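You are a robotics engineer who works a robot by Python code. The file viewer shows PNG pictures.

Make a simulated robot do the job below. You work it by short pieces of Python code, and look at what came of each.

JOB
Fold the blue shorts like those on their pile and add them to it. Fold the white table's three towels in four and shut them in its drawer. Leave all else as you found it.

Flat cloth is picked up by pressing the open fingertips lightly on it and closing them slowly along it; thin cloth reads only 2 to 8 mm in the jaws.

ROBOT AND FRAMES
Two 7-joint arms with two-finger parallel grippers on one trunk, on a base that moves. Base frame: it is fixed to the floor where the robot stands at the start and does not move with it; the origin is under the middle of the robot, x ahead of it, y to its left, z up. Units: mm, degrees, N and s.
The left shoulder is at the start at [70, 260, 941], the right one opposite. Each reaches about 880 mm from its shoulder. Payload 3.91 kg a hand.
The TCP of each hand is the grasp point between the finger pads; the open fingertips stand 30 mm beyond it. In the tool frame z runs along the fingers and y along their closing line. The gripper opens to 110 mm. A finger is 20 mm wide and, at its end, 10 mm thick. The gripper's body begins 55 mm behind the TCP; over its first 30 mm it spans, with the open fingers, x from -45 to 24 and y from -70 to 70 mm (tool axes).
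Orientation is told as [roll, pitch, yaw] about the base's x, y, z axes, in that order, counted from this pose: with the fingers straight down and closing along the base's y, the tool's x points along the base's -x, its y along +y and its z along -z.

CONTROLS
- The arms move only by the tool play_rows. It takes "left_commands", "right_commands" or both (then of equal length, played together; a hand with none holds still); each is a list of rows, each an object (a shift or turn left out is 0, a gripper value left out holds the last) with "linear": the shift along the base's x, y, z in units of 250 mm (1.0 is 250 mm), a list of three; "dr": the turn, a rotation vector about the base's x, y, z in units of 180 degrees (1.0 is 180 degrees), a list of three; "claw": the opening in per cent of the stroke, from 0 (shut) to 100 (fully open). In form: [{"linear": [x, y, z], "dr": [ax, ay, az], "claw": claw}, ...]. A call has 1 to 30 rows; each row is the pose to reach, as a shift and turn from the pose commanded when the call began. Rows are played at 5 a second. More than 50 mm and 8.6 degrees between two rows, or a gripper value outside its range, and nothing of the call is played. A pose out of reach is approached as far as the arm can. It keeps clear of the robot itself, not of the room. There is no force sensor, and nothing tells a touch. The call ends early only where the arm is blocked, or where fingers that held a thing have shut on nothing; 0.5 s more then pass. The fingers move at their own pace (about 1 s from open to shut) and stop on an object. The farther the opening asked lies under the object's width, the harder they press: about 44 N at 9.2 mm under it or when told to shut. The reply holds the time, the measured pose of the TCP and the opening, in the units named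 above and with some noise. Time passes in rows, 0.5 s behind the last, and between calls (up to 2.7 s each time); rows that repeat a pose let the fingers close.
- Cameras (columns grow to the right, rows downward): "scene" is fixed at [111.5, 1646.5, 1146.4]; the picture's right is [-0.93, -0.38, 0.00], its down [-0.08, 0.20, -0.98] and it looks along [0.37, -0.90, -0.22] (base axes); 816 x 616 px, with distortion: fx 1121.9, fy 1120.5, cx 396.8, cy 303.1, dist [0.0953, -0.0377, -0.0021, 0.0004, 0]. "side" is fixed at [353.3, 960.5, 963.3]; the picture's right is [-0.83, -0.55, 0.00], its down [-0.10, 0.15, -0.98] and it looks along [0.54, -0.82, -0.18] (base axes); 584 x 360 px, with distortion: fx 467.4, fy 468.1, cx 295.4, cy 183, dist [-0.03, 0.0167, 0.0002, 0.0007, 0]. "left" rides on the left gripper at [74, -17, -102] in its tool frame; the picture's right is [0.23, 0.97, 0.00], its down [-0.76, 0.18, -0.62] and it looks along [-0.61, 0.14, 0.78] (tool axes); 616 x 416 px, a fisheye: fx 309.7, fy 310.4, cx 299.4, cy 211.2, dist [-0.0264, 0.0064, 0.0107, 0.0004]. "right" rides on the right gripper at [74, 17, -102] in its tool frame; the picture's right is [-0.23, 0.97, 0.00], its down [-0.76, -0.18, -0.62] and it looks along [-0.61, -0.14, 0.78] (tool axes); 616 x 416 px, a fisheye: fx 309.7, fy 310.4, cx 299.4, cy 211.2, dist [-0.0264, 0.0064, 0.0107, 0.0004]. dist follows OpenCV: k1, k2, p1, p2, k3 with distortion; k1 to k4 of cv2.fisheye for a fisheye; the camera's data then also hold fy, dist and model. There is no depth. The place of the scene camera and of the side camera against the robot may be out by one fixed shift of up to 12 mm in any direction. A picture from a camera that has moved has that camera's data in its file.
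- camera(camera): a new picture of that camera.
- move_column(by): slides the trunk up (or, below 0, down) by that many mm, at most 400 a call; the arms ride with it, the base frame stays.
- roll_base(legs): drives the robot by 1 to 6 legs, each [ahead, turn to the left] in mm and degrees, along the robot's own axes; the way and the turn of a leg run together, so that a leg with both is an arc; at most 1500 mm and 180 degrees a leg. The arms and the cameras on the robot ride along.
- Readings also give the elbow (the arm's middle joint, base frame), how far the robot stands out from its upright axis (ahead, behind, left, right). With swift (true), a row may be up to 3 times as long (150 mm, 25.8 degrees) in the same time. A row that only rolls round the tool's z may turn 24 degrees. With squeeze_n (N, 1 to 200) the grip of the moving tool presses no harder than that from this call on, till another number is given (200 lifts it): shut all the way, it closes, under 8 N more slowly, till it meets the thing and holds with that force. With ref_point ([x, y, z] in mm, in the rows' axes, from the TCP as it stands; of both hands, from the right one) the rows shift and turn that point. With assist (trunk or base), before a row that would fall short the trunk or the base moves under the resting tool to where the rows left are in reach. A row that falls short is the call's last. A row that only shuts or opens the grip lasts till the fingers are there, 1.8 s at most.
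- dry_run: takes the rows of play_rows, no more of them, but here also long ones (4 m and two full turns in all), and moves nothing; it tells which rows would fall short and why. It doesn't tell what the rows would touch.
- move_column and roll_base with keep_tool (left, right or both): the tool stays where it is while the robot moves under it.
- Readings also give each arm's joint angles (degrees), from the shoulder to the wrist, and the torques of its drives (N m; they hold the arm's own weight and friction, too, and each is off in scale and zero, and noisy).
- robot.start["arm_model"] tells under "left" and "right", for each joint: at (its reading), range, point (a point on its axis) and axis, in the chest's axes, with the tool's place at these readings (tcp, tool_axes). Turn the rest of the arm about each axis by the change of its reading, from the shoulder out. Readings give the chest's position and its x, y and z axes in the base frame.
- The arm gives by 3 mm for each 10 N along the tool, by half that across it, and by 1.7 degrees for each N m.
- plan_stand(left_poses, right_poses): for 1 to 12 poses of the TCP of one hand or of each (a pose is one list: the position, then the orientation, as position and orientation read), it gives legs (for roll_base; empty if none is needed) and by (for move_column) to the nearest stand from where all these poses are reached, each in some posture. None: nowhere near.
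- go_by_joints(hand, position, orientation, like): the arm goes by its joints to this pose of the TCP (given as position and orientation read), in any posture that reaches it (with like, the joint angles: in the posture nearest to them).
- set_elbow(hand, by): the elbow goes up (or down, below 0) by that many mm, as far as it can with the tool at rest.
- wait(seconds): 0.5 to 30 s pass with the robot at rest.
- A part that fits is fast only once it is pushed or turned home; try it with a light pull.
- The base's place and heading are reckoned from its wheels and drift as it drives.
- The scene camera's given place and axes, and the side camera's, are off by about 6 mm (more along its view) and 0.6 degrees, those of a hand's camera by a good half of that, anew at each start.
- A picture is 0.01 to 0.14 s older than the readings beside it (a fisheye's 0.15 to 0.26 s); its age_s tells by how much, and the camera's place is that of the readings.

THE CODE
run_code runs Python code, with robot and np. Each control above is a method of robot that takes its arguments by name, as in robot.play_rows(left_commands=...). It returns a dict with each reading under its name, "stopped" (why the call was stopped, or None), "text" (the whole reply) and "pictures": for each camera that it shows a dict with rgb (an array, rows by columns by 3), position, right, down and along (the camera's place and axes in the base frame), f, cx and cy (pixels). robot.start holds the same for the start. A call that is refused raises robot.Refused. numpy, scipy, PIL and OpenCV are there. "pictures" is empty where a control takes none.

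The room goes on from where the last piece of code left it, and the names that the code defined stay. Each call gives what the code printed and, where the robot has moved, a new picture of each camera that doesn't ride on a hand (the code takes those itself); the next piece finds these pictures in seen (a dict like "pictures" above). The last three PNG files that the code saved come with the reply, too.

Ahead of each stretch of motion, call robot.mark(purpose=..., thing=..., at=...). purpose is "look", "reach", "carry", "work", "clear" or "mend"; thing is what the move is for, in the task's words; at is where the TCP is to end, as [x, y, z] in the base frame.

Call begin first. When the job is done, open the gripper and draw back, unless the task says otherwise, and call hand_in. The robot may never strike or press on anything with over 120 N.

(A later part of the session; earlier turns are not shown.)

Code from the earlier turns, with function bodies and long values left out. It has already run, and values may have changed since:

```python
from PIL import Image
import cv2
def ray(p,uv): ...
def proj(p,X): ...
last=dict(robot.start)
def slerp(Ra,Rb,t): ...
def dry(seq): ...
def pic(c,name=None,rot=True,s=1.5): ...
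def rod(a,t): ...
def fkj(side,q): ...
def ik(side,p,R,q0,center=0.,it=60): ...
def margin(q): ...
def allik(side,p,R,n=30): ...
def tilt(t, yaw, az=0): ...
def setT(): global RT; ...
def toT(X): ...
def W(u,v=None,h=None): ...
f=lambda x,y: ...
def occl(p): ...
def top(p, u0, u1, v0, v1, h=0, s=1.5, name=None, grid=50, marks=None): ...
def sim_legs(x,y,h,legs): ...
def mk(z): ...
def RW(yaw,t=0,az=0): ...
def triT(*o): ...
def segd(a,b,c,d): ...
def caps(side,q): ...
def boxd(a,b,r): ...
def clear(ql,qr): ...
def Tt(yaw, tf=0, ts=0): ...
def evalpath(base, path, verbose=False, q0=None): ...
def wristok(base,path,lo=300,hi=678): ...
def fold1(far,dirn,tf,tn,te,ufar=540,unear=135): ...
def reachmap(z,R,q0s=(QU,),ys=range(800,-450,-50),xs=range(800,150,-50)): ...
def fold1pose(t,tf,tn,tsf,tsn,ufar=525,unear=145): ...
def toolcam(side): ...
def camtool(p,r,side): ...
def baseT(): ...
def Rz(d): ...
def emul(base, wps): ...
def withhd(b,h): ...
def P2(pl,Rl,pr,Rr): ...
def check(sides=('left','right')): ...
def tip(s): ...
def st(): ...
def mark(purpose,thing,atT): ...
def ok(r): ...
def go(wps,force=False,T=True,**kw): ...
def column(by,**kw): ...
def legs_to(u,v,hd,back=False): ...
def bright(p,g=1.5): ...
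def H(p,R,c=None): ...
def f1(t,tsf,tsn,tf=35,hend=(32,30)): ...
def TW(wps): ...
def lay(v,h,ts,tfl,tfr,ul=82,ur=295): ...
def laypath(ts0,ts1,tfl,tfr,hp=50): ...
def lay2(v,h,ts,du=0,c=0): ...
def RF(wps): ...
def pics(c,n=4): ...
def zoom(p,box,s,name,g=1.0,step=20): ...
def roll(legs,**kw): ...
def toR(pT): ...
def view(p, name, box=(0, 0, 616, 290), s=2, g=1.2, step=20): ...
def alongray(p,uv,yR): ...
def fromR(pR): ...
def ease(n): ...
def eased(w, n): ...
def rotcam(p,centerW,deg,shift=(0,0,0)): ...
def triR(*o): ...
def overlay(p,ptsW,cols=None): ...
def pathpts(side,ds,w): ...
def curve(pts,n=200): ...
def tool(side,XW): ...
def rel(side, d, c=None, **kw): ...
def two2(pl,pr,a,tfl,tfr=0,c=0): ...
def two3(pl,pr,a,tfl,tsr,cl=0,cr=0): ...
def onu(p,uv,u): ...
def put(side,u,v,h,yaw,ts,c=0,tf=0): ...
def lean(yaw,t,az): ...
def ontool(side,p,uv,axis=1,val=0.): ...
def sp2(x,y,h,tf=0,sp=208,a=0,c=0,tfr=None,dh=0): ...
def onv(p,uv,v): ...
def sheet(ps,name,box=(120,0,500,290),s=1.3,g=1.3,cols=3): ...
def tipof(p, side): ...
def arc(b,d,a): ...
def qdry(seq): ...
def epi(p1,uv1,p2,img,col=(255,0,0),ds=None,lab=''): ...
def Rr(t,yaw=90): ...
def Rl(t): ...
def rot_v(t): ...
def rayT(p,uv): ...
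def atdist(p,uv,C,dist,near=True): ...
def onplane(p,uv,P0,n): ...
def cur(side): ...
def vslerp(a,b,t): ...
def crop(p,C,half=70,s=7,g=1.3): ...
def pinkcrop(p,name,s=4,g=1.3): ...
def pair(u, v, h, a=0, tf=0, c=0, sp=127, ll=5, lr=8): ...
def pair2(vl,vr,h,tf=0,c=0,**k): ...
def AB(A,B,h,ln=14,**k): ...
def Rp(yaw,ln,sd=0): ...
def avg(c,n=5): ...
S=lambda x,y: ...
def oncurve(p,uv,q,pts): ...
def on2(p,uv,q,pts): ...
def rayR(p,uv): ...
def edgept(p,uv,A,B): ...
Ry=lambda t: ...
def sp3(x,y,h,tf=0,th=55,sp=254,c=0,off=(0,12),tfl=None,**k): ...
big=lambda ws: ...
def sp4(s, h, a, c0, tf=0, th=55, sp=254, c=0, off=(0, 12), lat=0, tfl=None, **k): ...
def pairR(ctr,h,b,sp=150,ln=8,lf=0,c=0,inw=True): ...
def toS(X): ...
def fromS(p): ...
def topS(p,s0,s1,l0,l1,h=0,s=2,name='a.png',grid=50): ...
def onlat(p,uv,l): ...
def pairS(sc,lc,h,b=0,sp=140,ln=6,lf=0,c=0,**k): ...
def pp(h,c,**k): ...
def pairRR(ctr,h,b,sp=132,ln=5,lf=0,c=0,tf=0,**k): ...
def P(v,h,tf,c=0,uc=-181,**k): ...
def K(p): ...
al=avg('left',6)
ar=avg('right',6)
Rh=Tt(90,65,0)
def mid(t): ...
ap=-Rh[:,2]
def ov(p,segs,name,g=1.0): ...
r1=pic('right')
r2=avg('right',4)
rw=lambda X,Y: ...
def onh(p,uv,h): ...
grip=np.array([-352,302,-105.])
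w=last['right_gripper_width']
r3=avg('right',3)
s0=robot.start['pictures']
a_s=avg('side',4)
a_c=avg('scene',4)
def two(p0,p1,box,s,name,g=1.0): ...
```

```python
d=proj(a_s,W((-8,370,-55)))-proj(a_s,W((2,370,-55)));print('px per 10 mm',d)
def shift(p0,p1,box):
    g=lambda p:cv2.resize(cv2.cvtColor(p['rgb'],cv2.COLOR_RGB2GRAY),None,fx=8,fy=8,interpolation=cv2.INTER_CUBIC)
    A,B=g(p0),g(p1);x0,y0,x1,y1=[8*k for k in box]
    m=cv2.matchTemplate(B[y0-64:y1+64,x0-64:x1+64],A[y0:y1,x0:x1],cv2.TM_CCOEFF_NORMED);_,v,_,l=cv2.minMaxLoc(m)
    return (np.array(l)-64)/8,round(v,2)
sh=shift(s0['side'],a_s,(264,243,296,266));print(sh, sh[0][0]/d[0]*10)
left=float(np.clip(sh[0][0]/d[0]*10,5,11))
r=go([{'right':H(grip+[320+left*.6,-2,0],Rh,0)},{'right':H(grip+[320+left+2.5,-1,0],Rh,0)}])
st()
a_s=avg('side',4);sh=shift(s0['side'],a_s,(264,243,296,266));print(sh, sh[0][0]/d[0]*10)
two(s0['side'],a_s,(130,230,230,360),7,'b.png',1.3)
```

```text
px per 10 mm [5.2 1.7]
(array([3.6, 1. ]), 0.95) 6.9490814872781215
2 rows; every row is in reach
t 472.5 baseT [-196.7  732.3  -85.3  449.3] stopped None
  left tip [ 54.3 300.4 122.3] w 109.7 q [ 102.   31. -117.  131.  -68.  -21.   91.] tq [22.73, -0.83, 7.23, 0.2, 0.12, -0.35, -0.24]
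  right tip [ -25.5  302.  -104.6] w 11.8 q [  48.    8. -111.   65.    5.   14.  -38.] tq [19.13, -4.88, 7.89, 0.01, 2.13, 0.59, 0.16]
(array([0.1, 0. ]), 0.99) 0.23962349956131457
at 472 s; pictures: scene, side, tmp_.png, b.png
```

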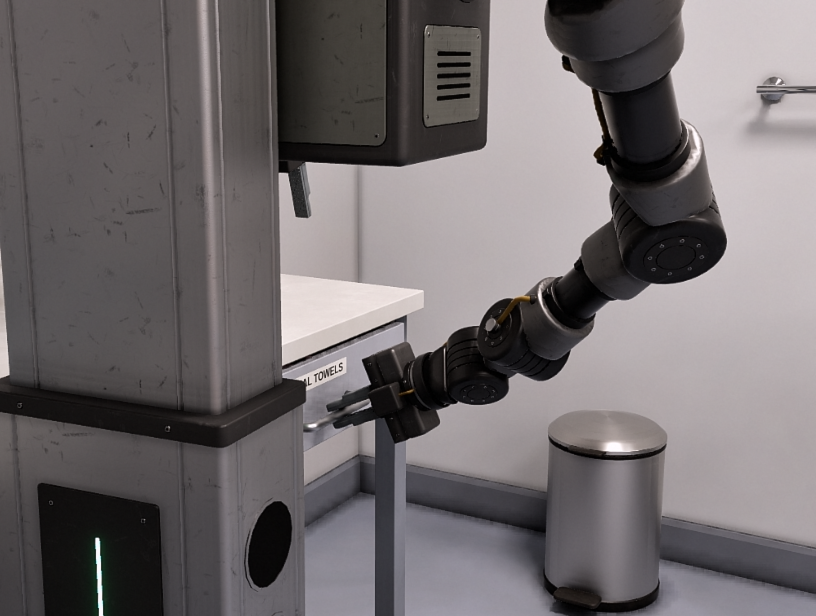

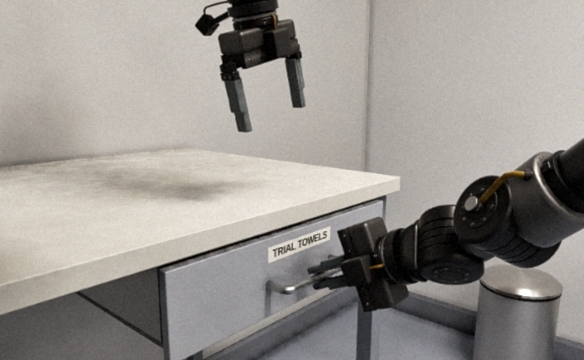

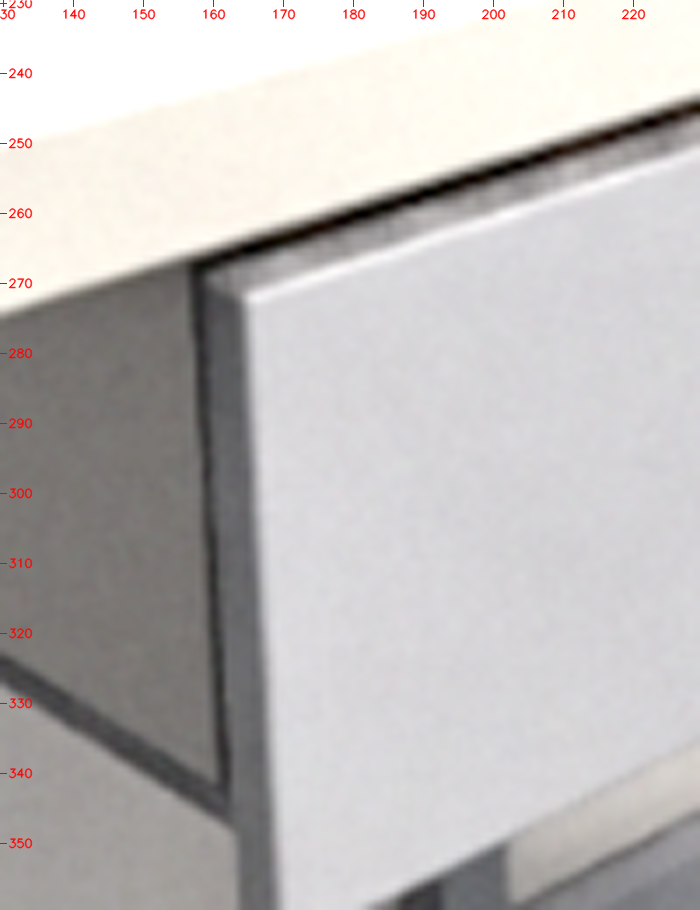

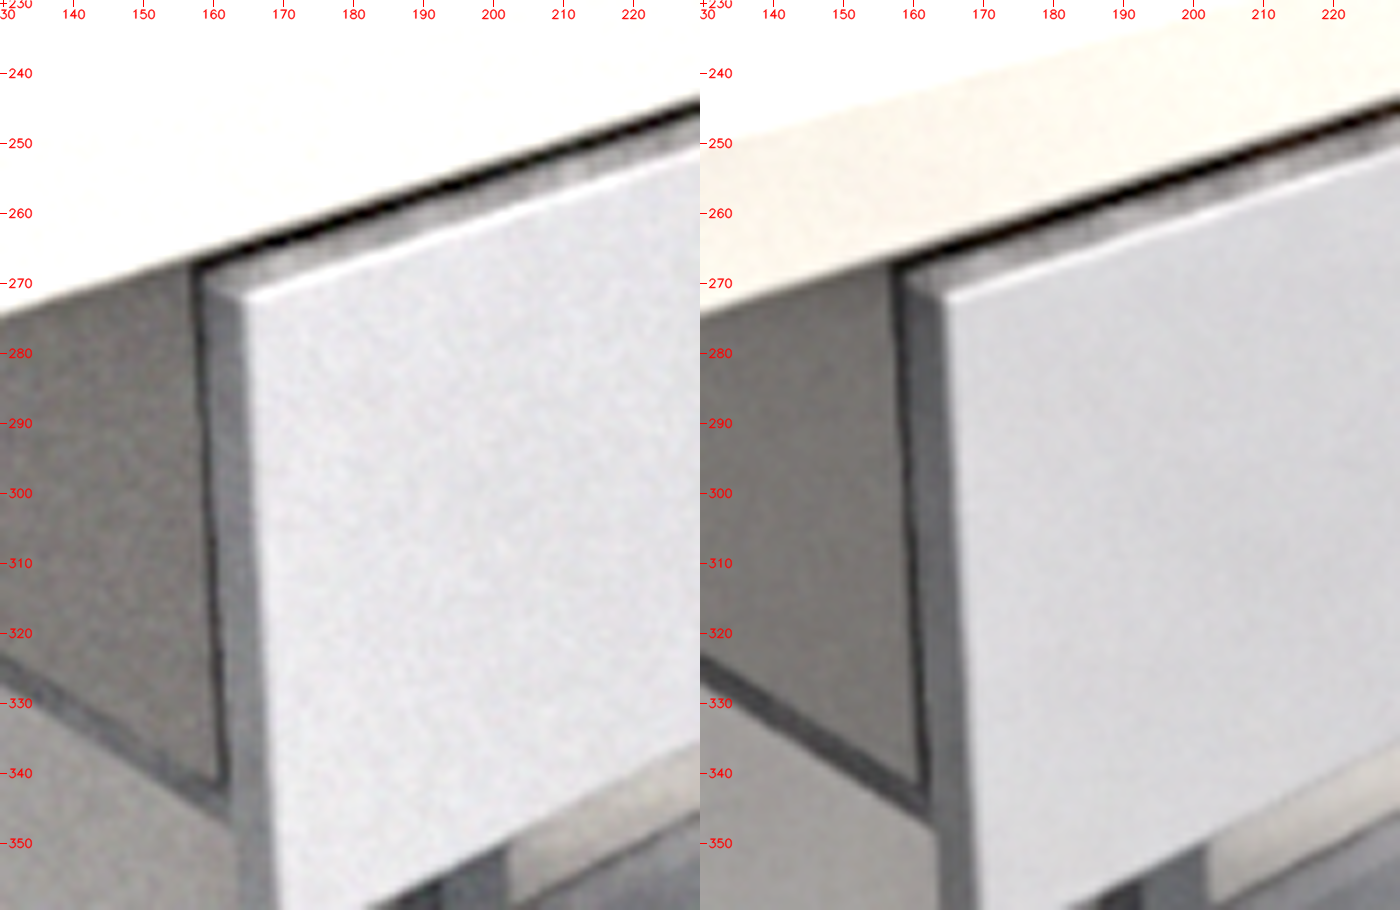

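```python
g1=np.array([-25.5,301.5,-105.])
mark('clear','drawer handle',g1+170*ap+[0,0,30]-30*Rh[:,2])
r=go([{'right':H(g1,Rh,28)},{'right':H(g1+20*ap,Rh,32)},{'right':H(g1+55*ap,Rh,55)},{'right':H(g1+98*ap+[0,0,8],Rh,85)},{'right':H(g1+140*ap+[0,0,20],Rh,100)},{'right':H(g1+170*ap+[0,0,30],Rh,100)}],squeeze_n=200)
st()
a_s=avg('side',4);sh=shift(s0['side'],a_s,(264,243,296,266));print(sh)
a_c=avg('scene',3)
Image.fromarray(np.hstack([s0['scene']['rgb'],a_c['rgb']])).save('a.png')
Image.fromarray(np.hstack([s0['side']['rgb'],a_s['rgb']])).save('b.png')
pl=pic('left');pr=pic('right')
sheet([pl,pr],'c.png',box=(0,0,616,416),s=1.3,g=1.0,cols=2)
```

```text
8 rows; every row is in reach
t 474.5 baseT [-196.9  732.3  -85.3  448.5] stopped None
  left tip [ 54.2 300.5 122.2] w 109.7 q [ 102.   31. -117.  131.  -68.  -21.   91.] tq [24.27, -1.9, 6.9, 0.62, -0.04, -0.39, -0.27]
  right tip [-180.9  302.    -3.4] w 110.0 q [  59.   36. -114.   98.    4.    9.  -39.] tq [19.15, 4.22, 7.82, 0.96, 1.37, 0.75, 0.18]
(array([-0.1,  0. ]), 0.99)
at 474 s; pictures: scene, side, a.png, b.png, c.png
```

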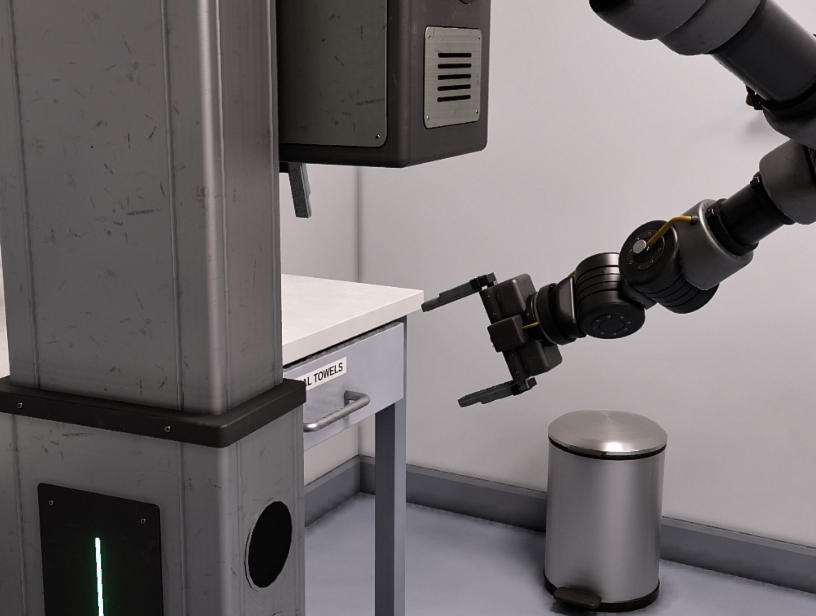

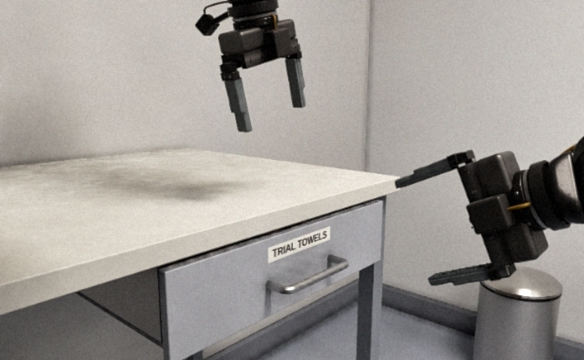

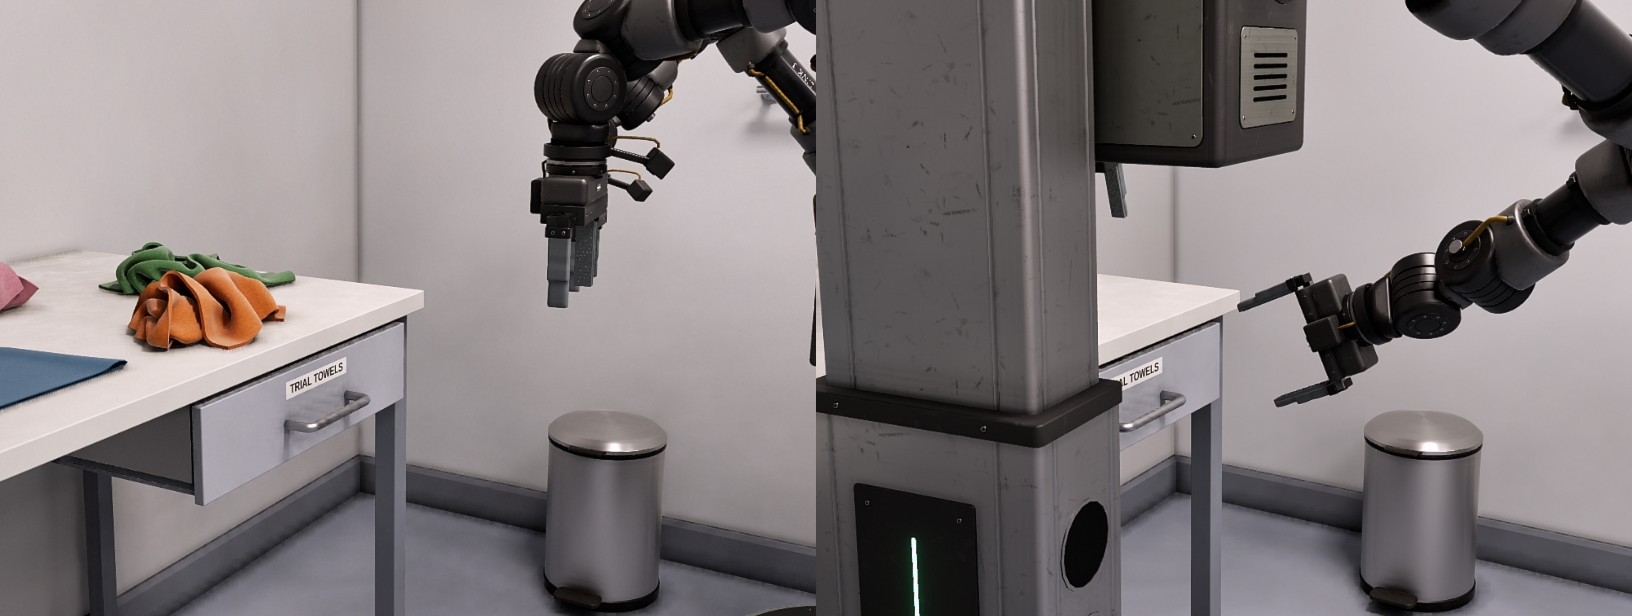

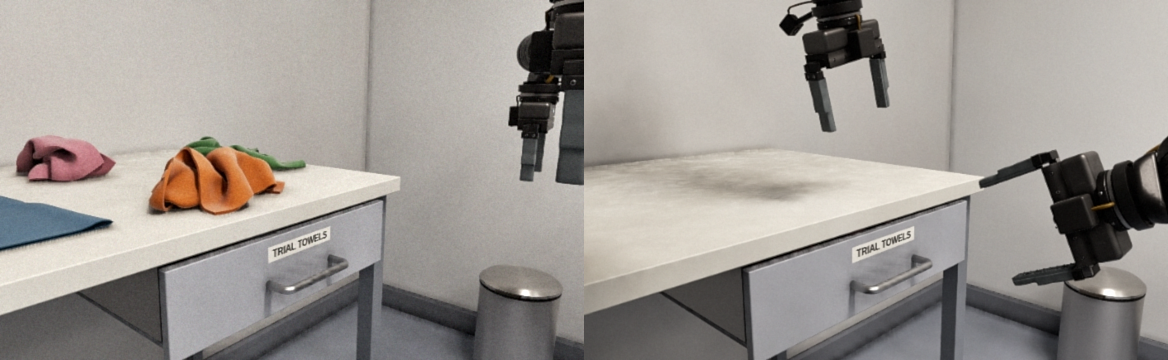

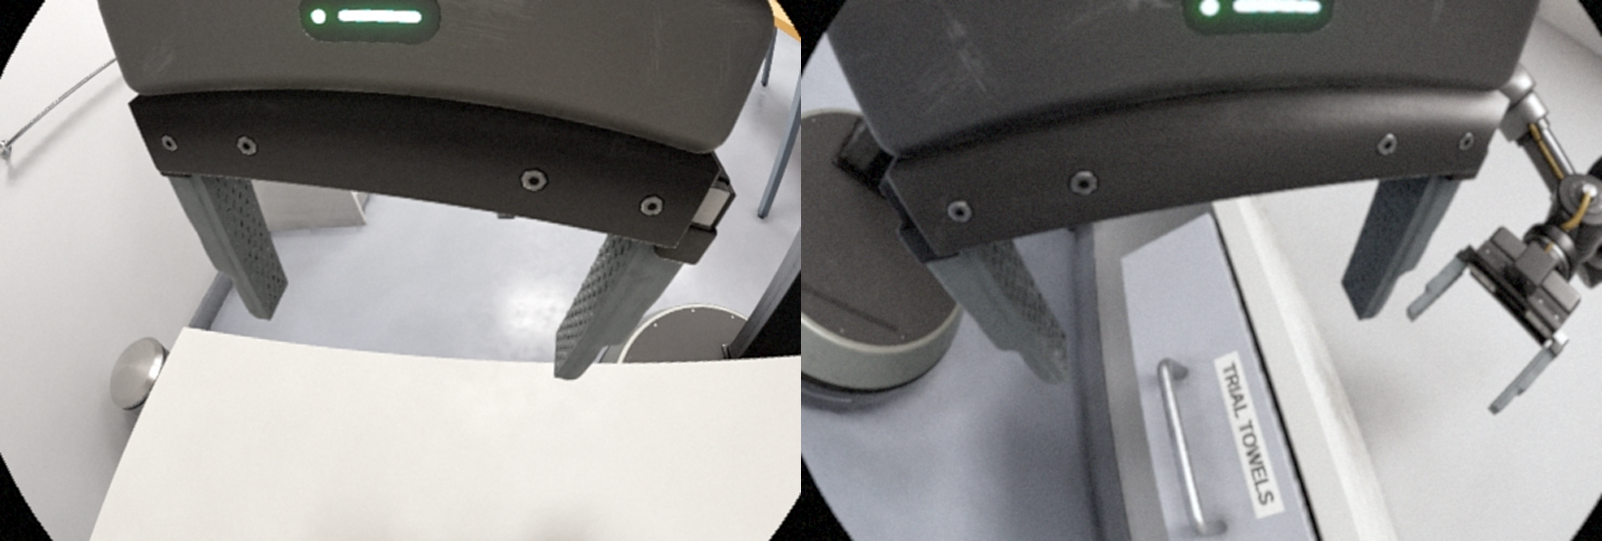

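Request:
hand_in()

```text
Handed in.
```

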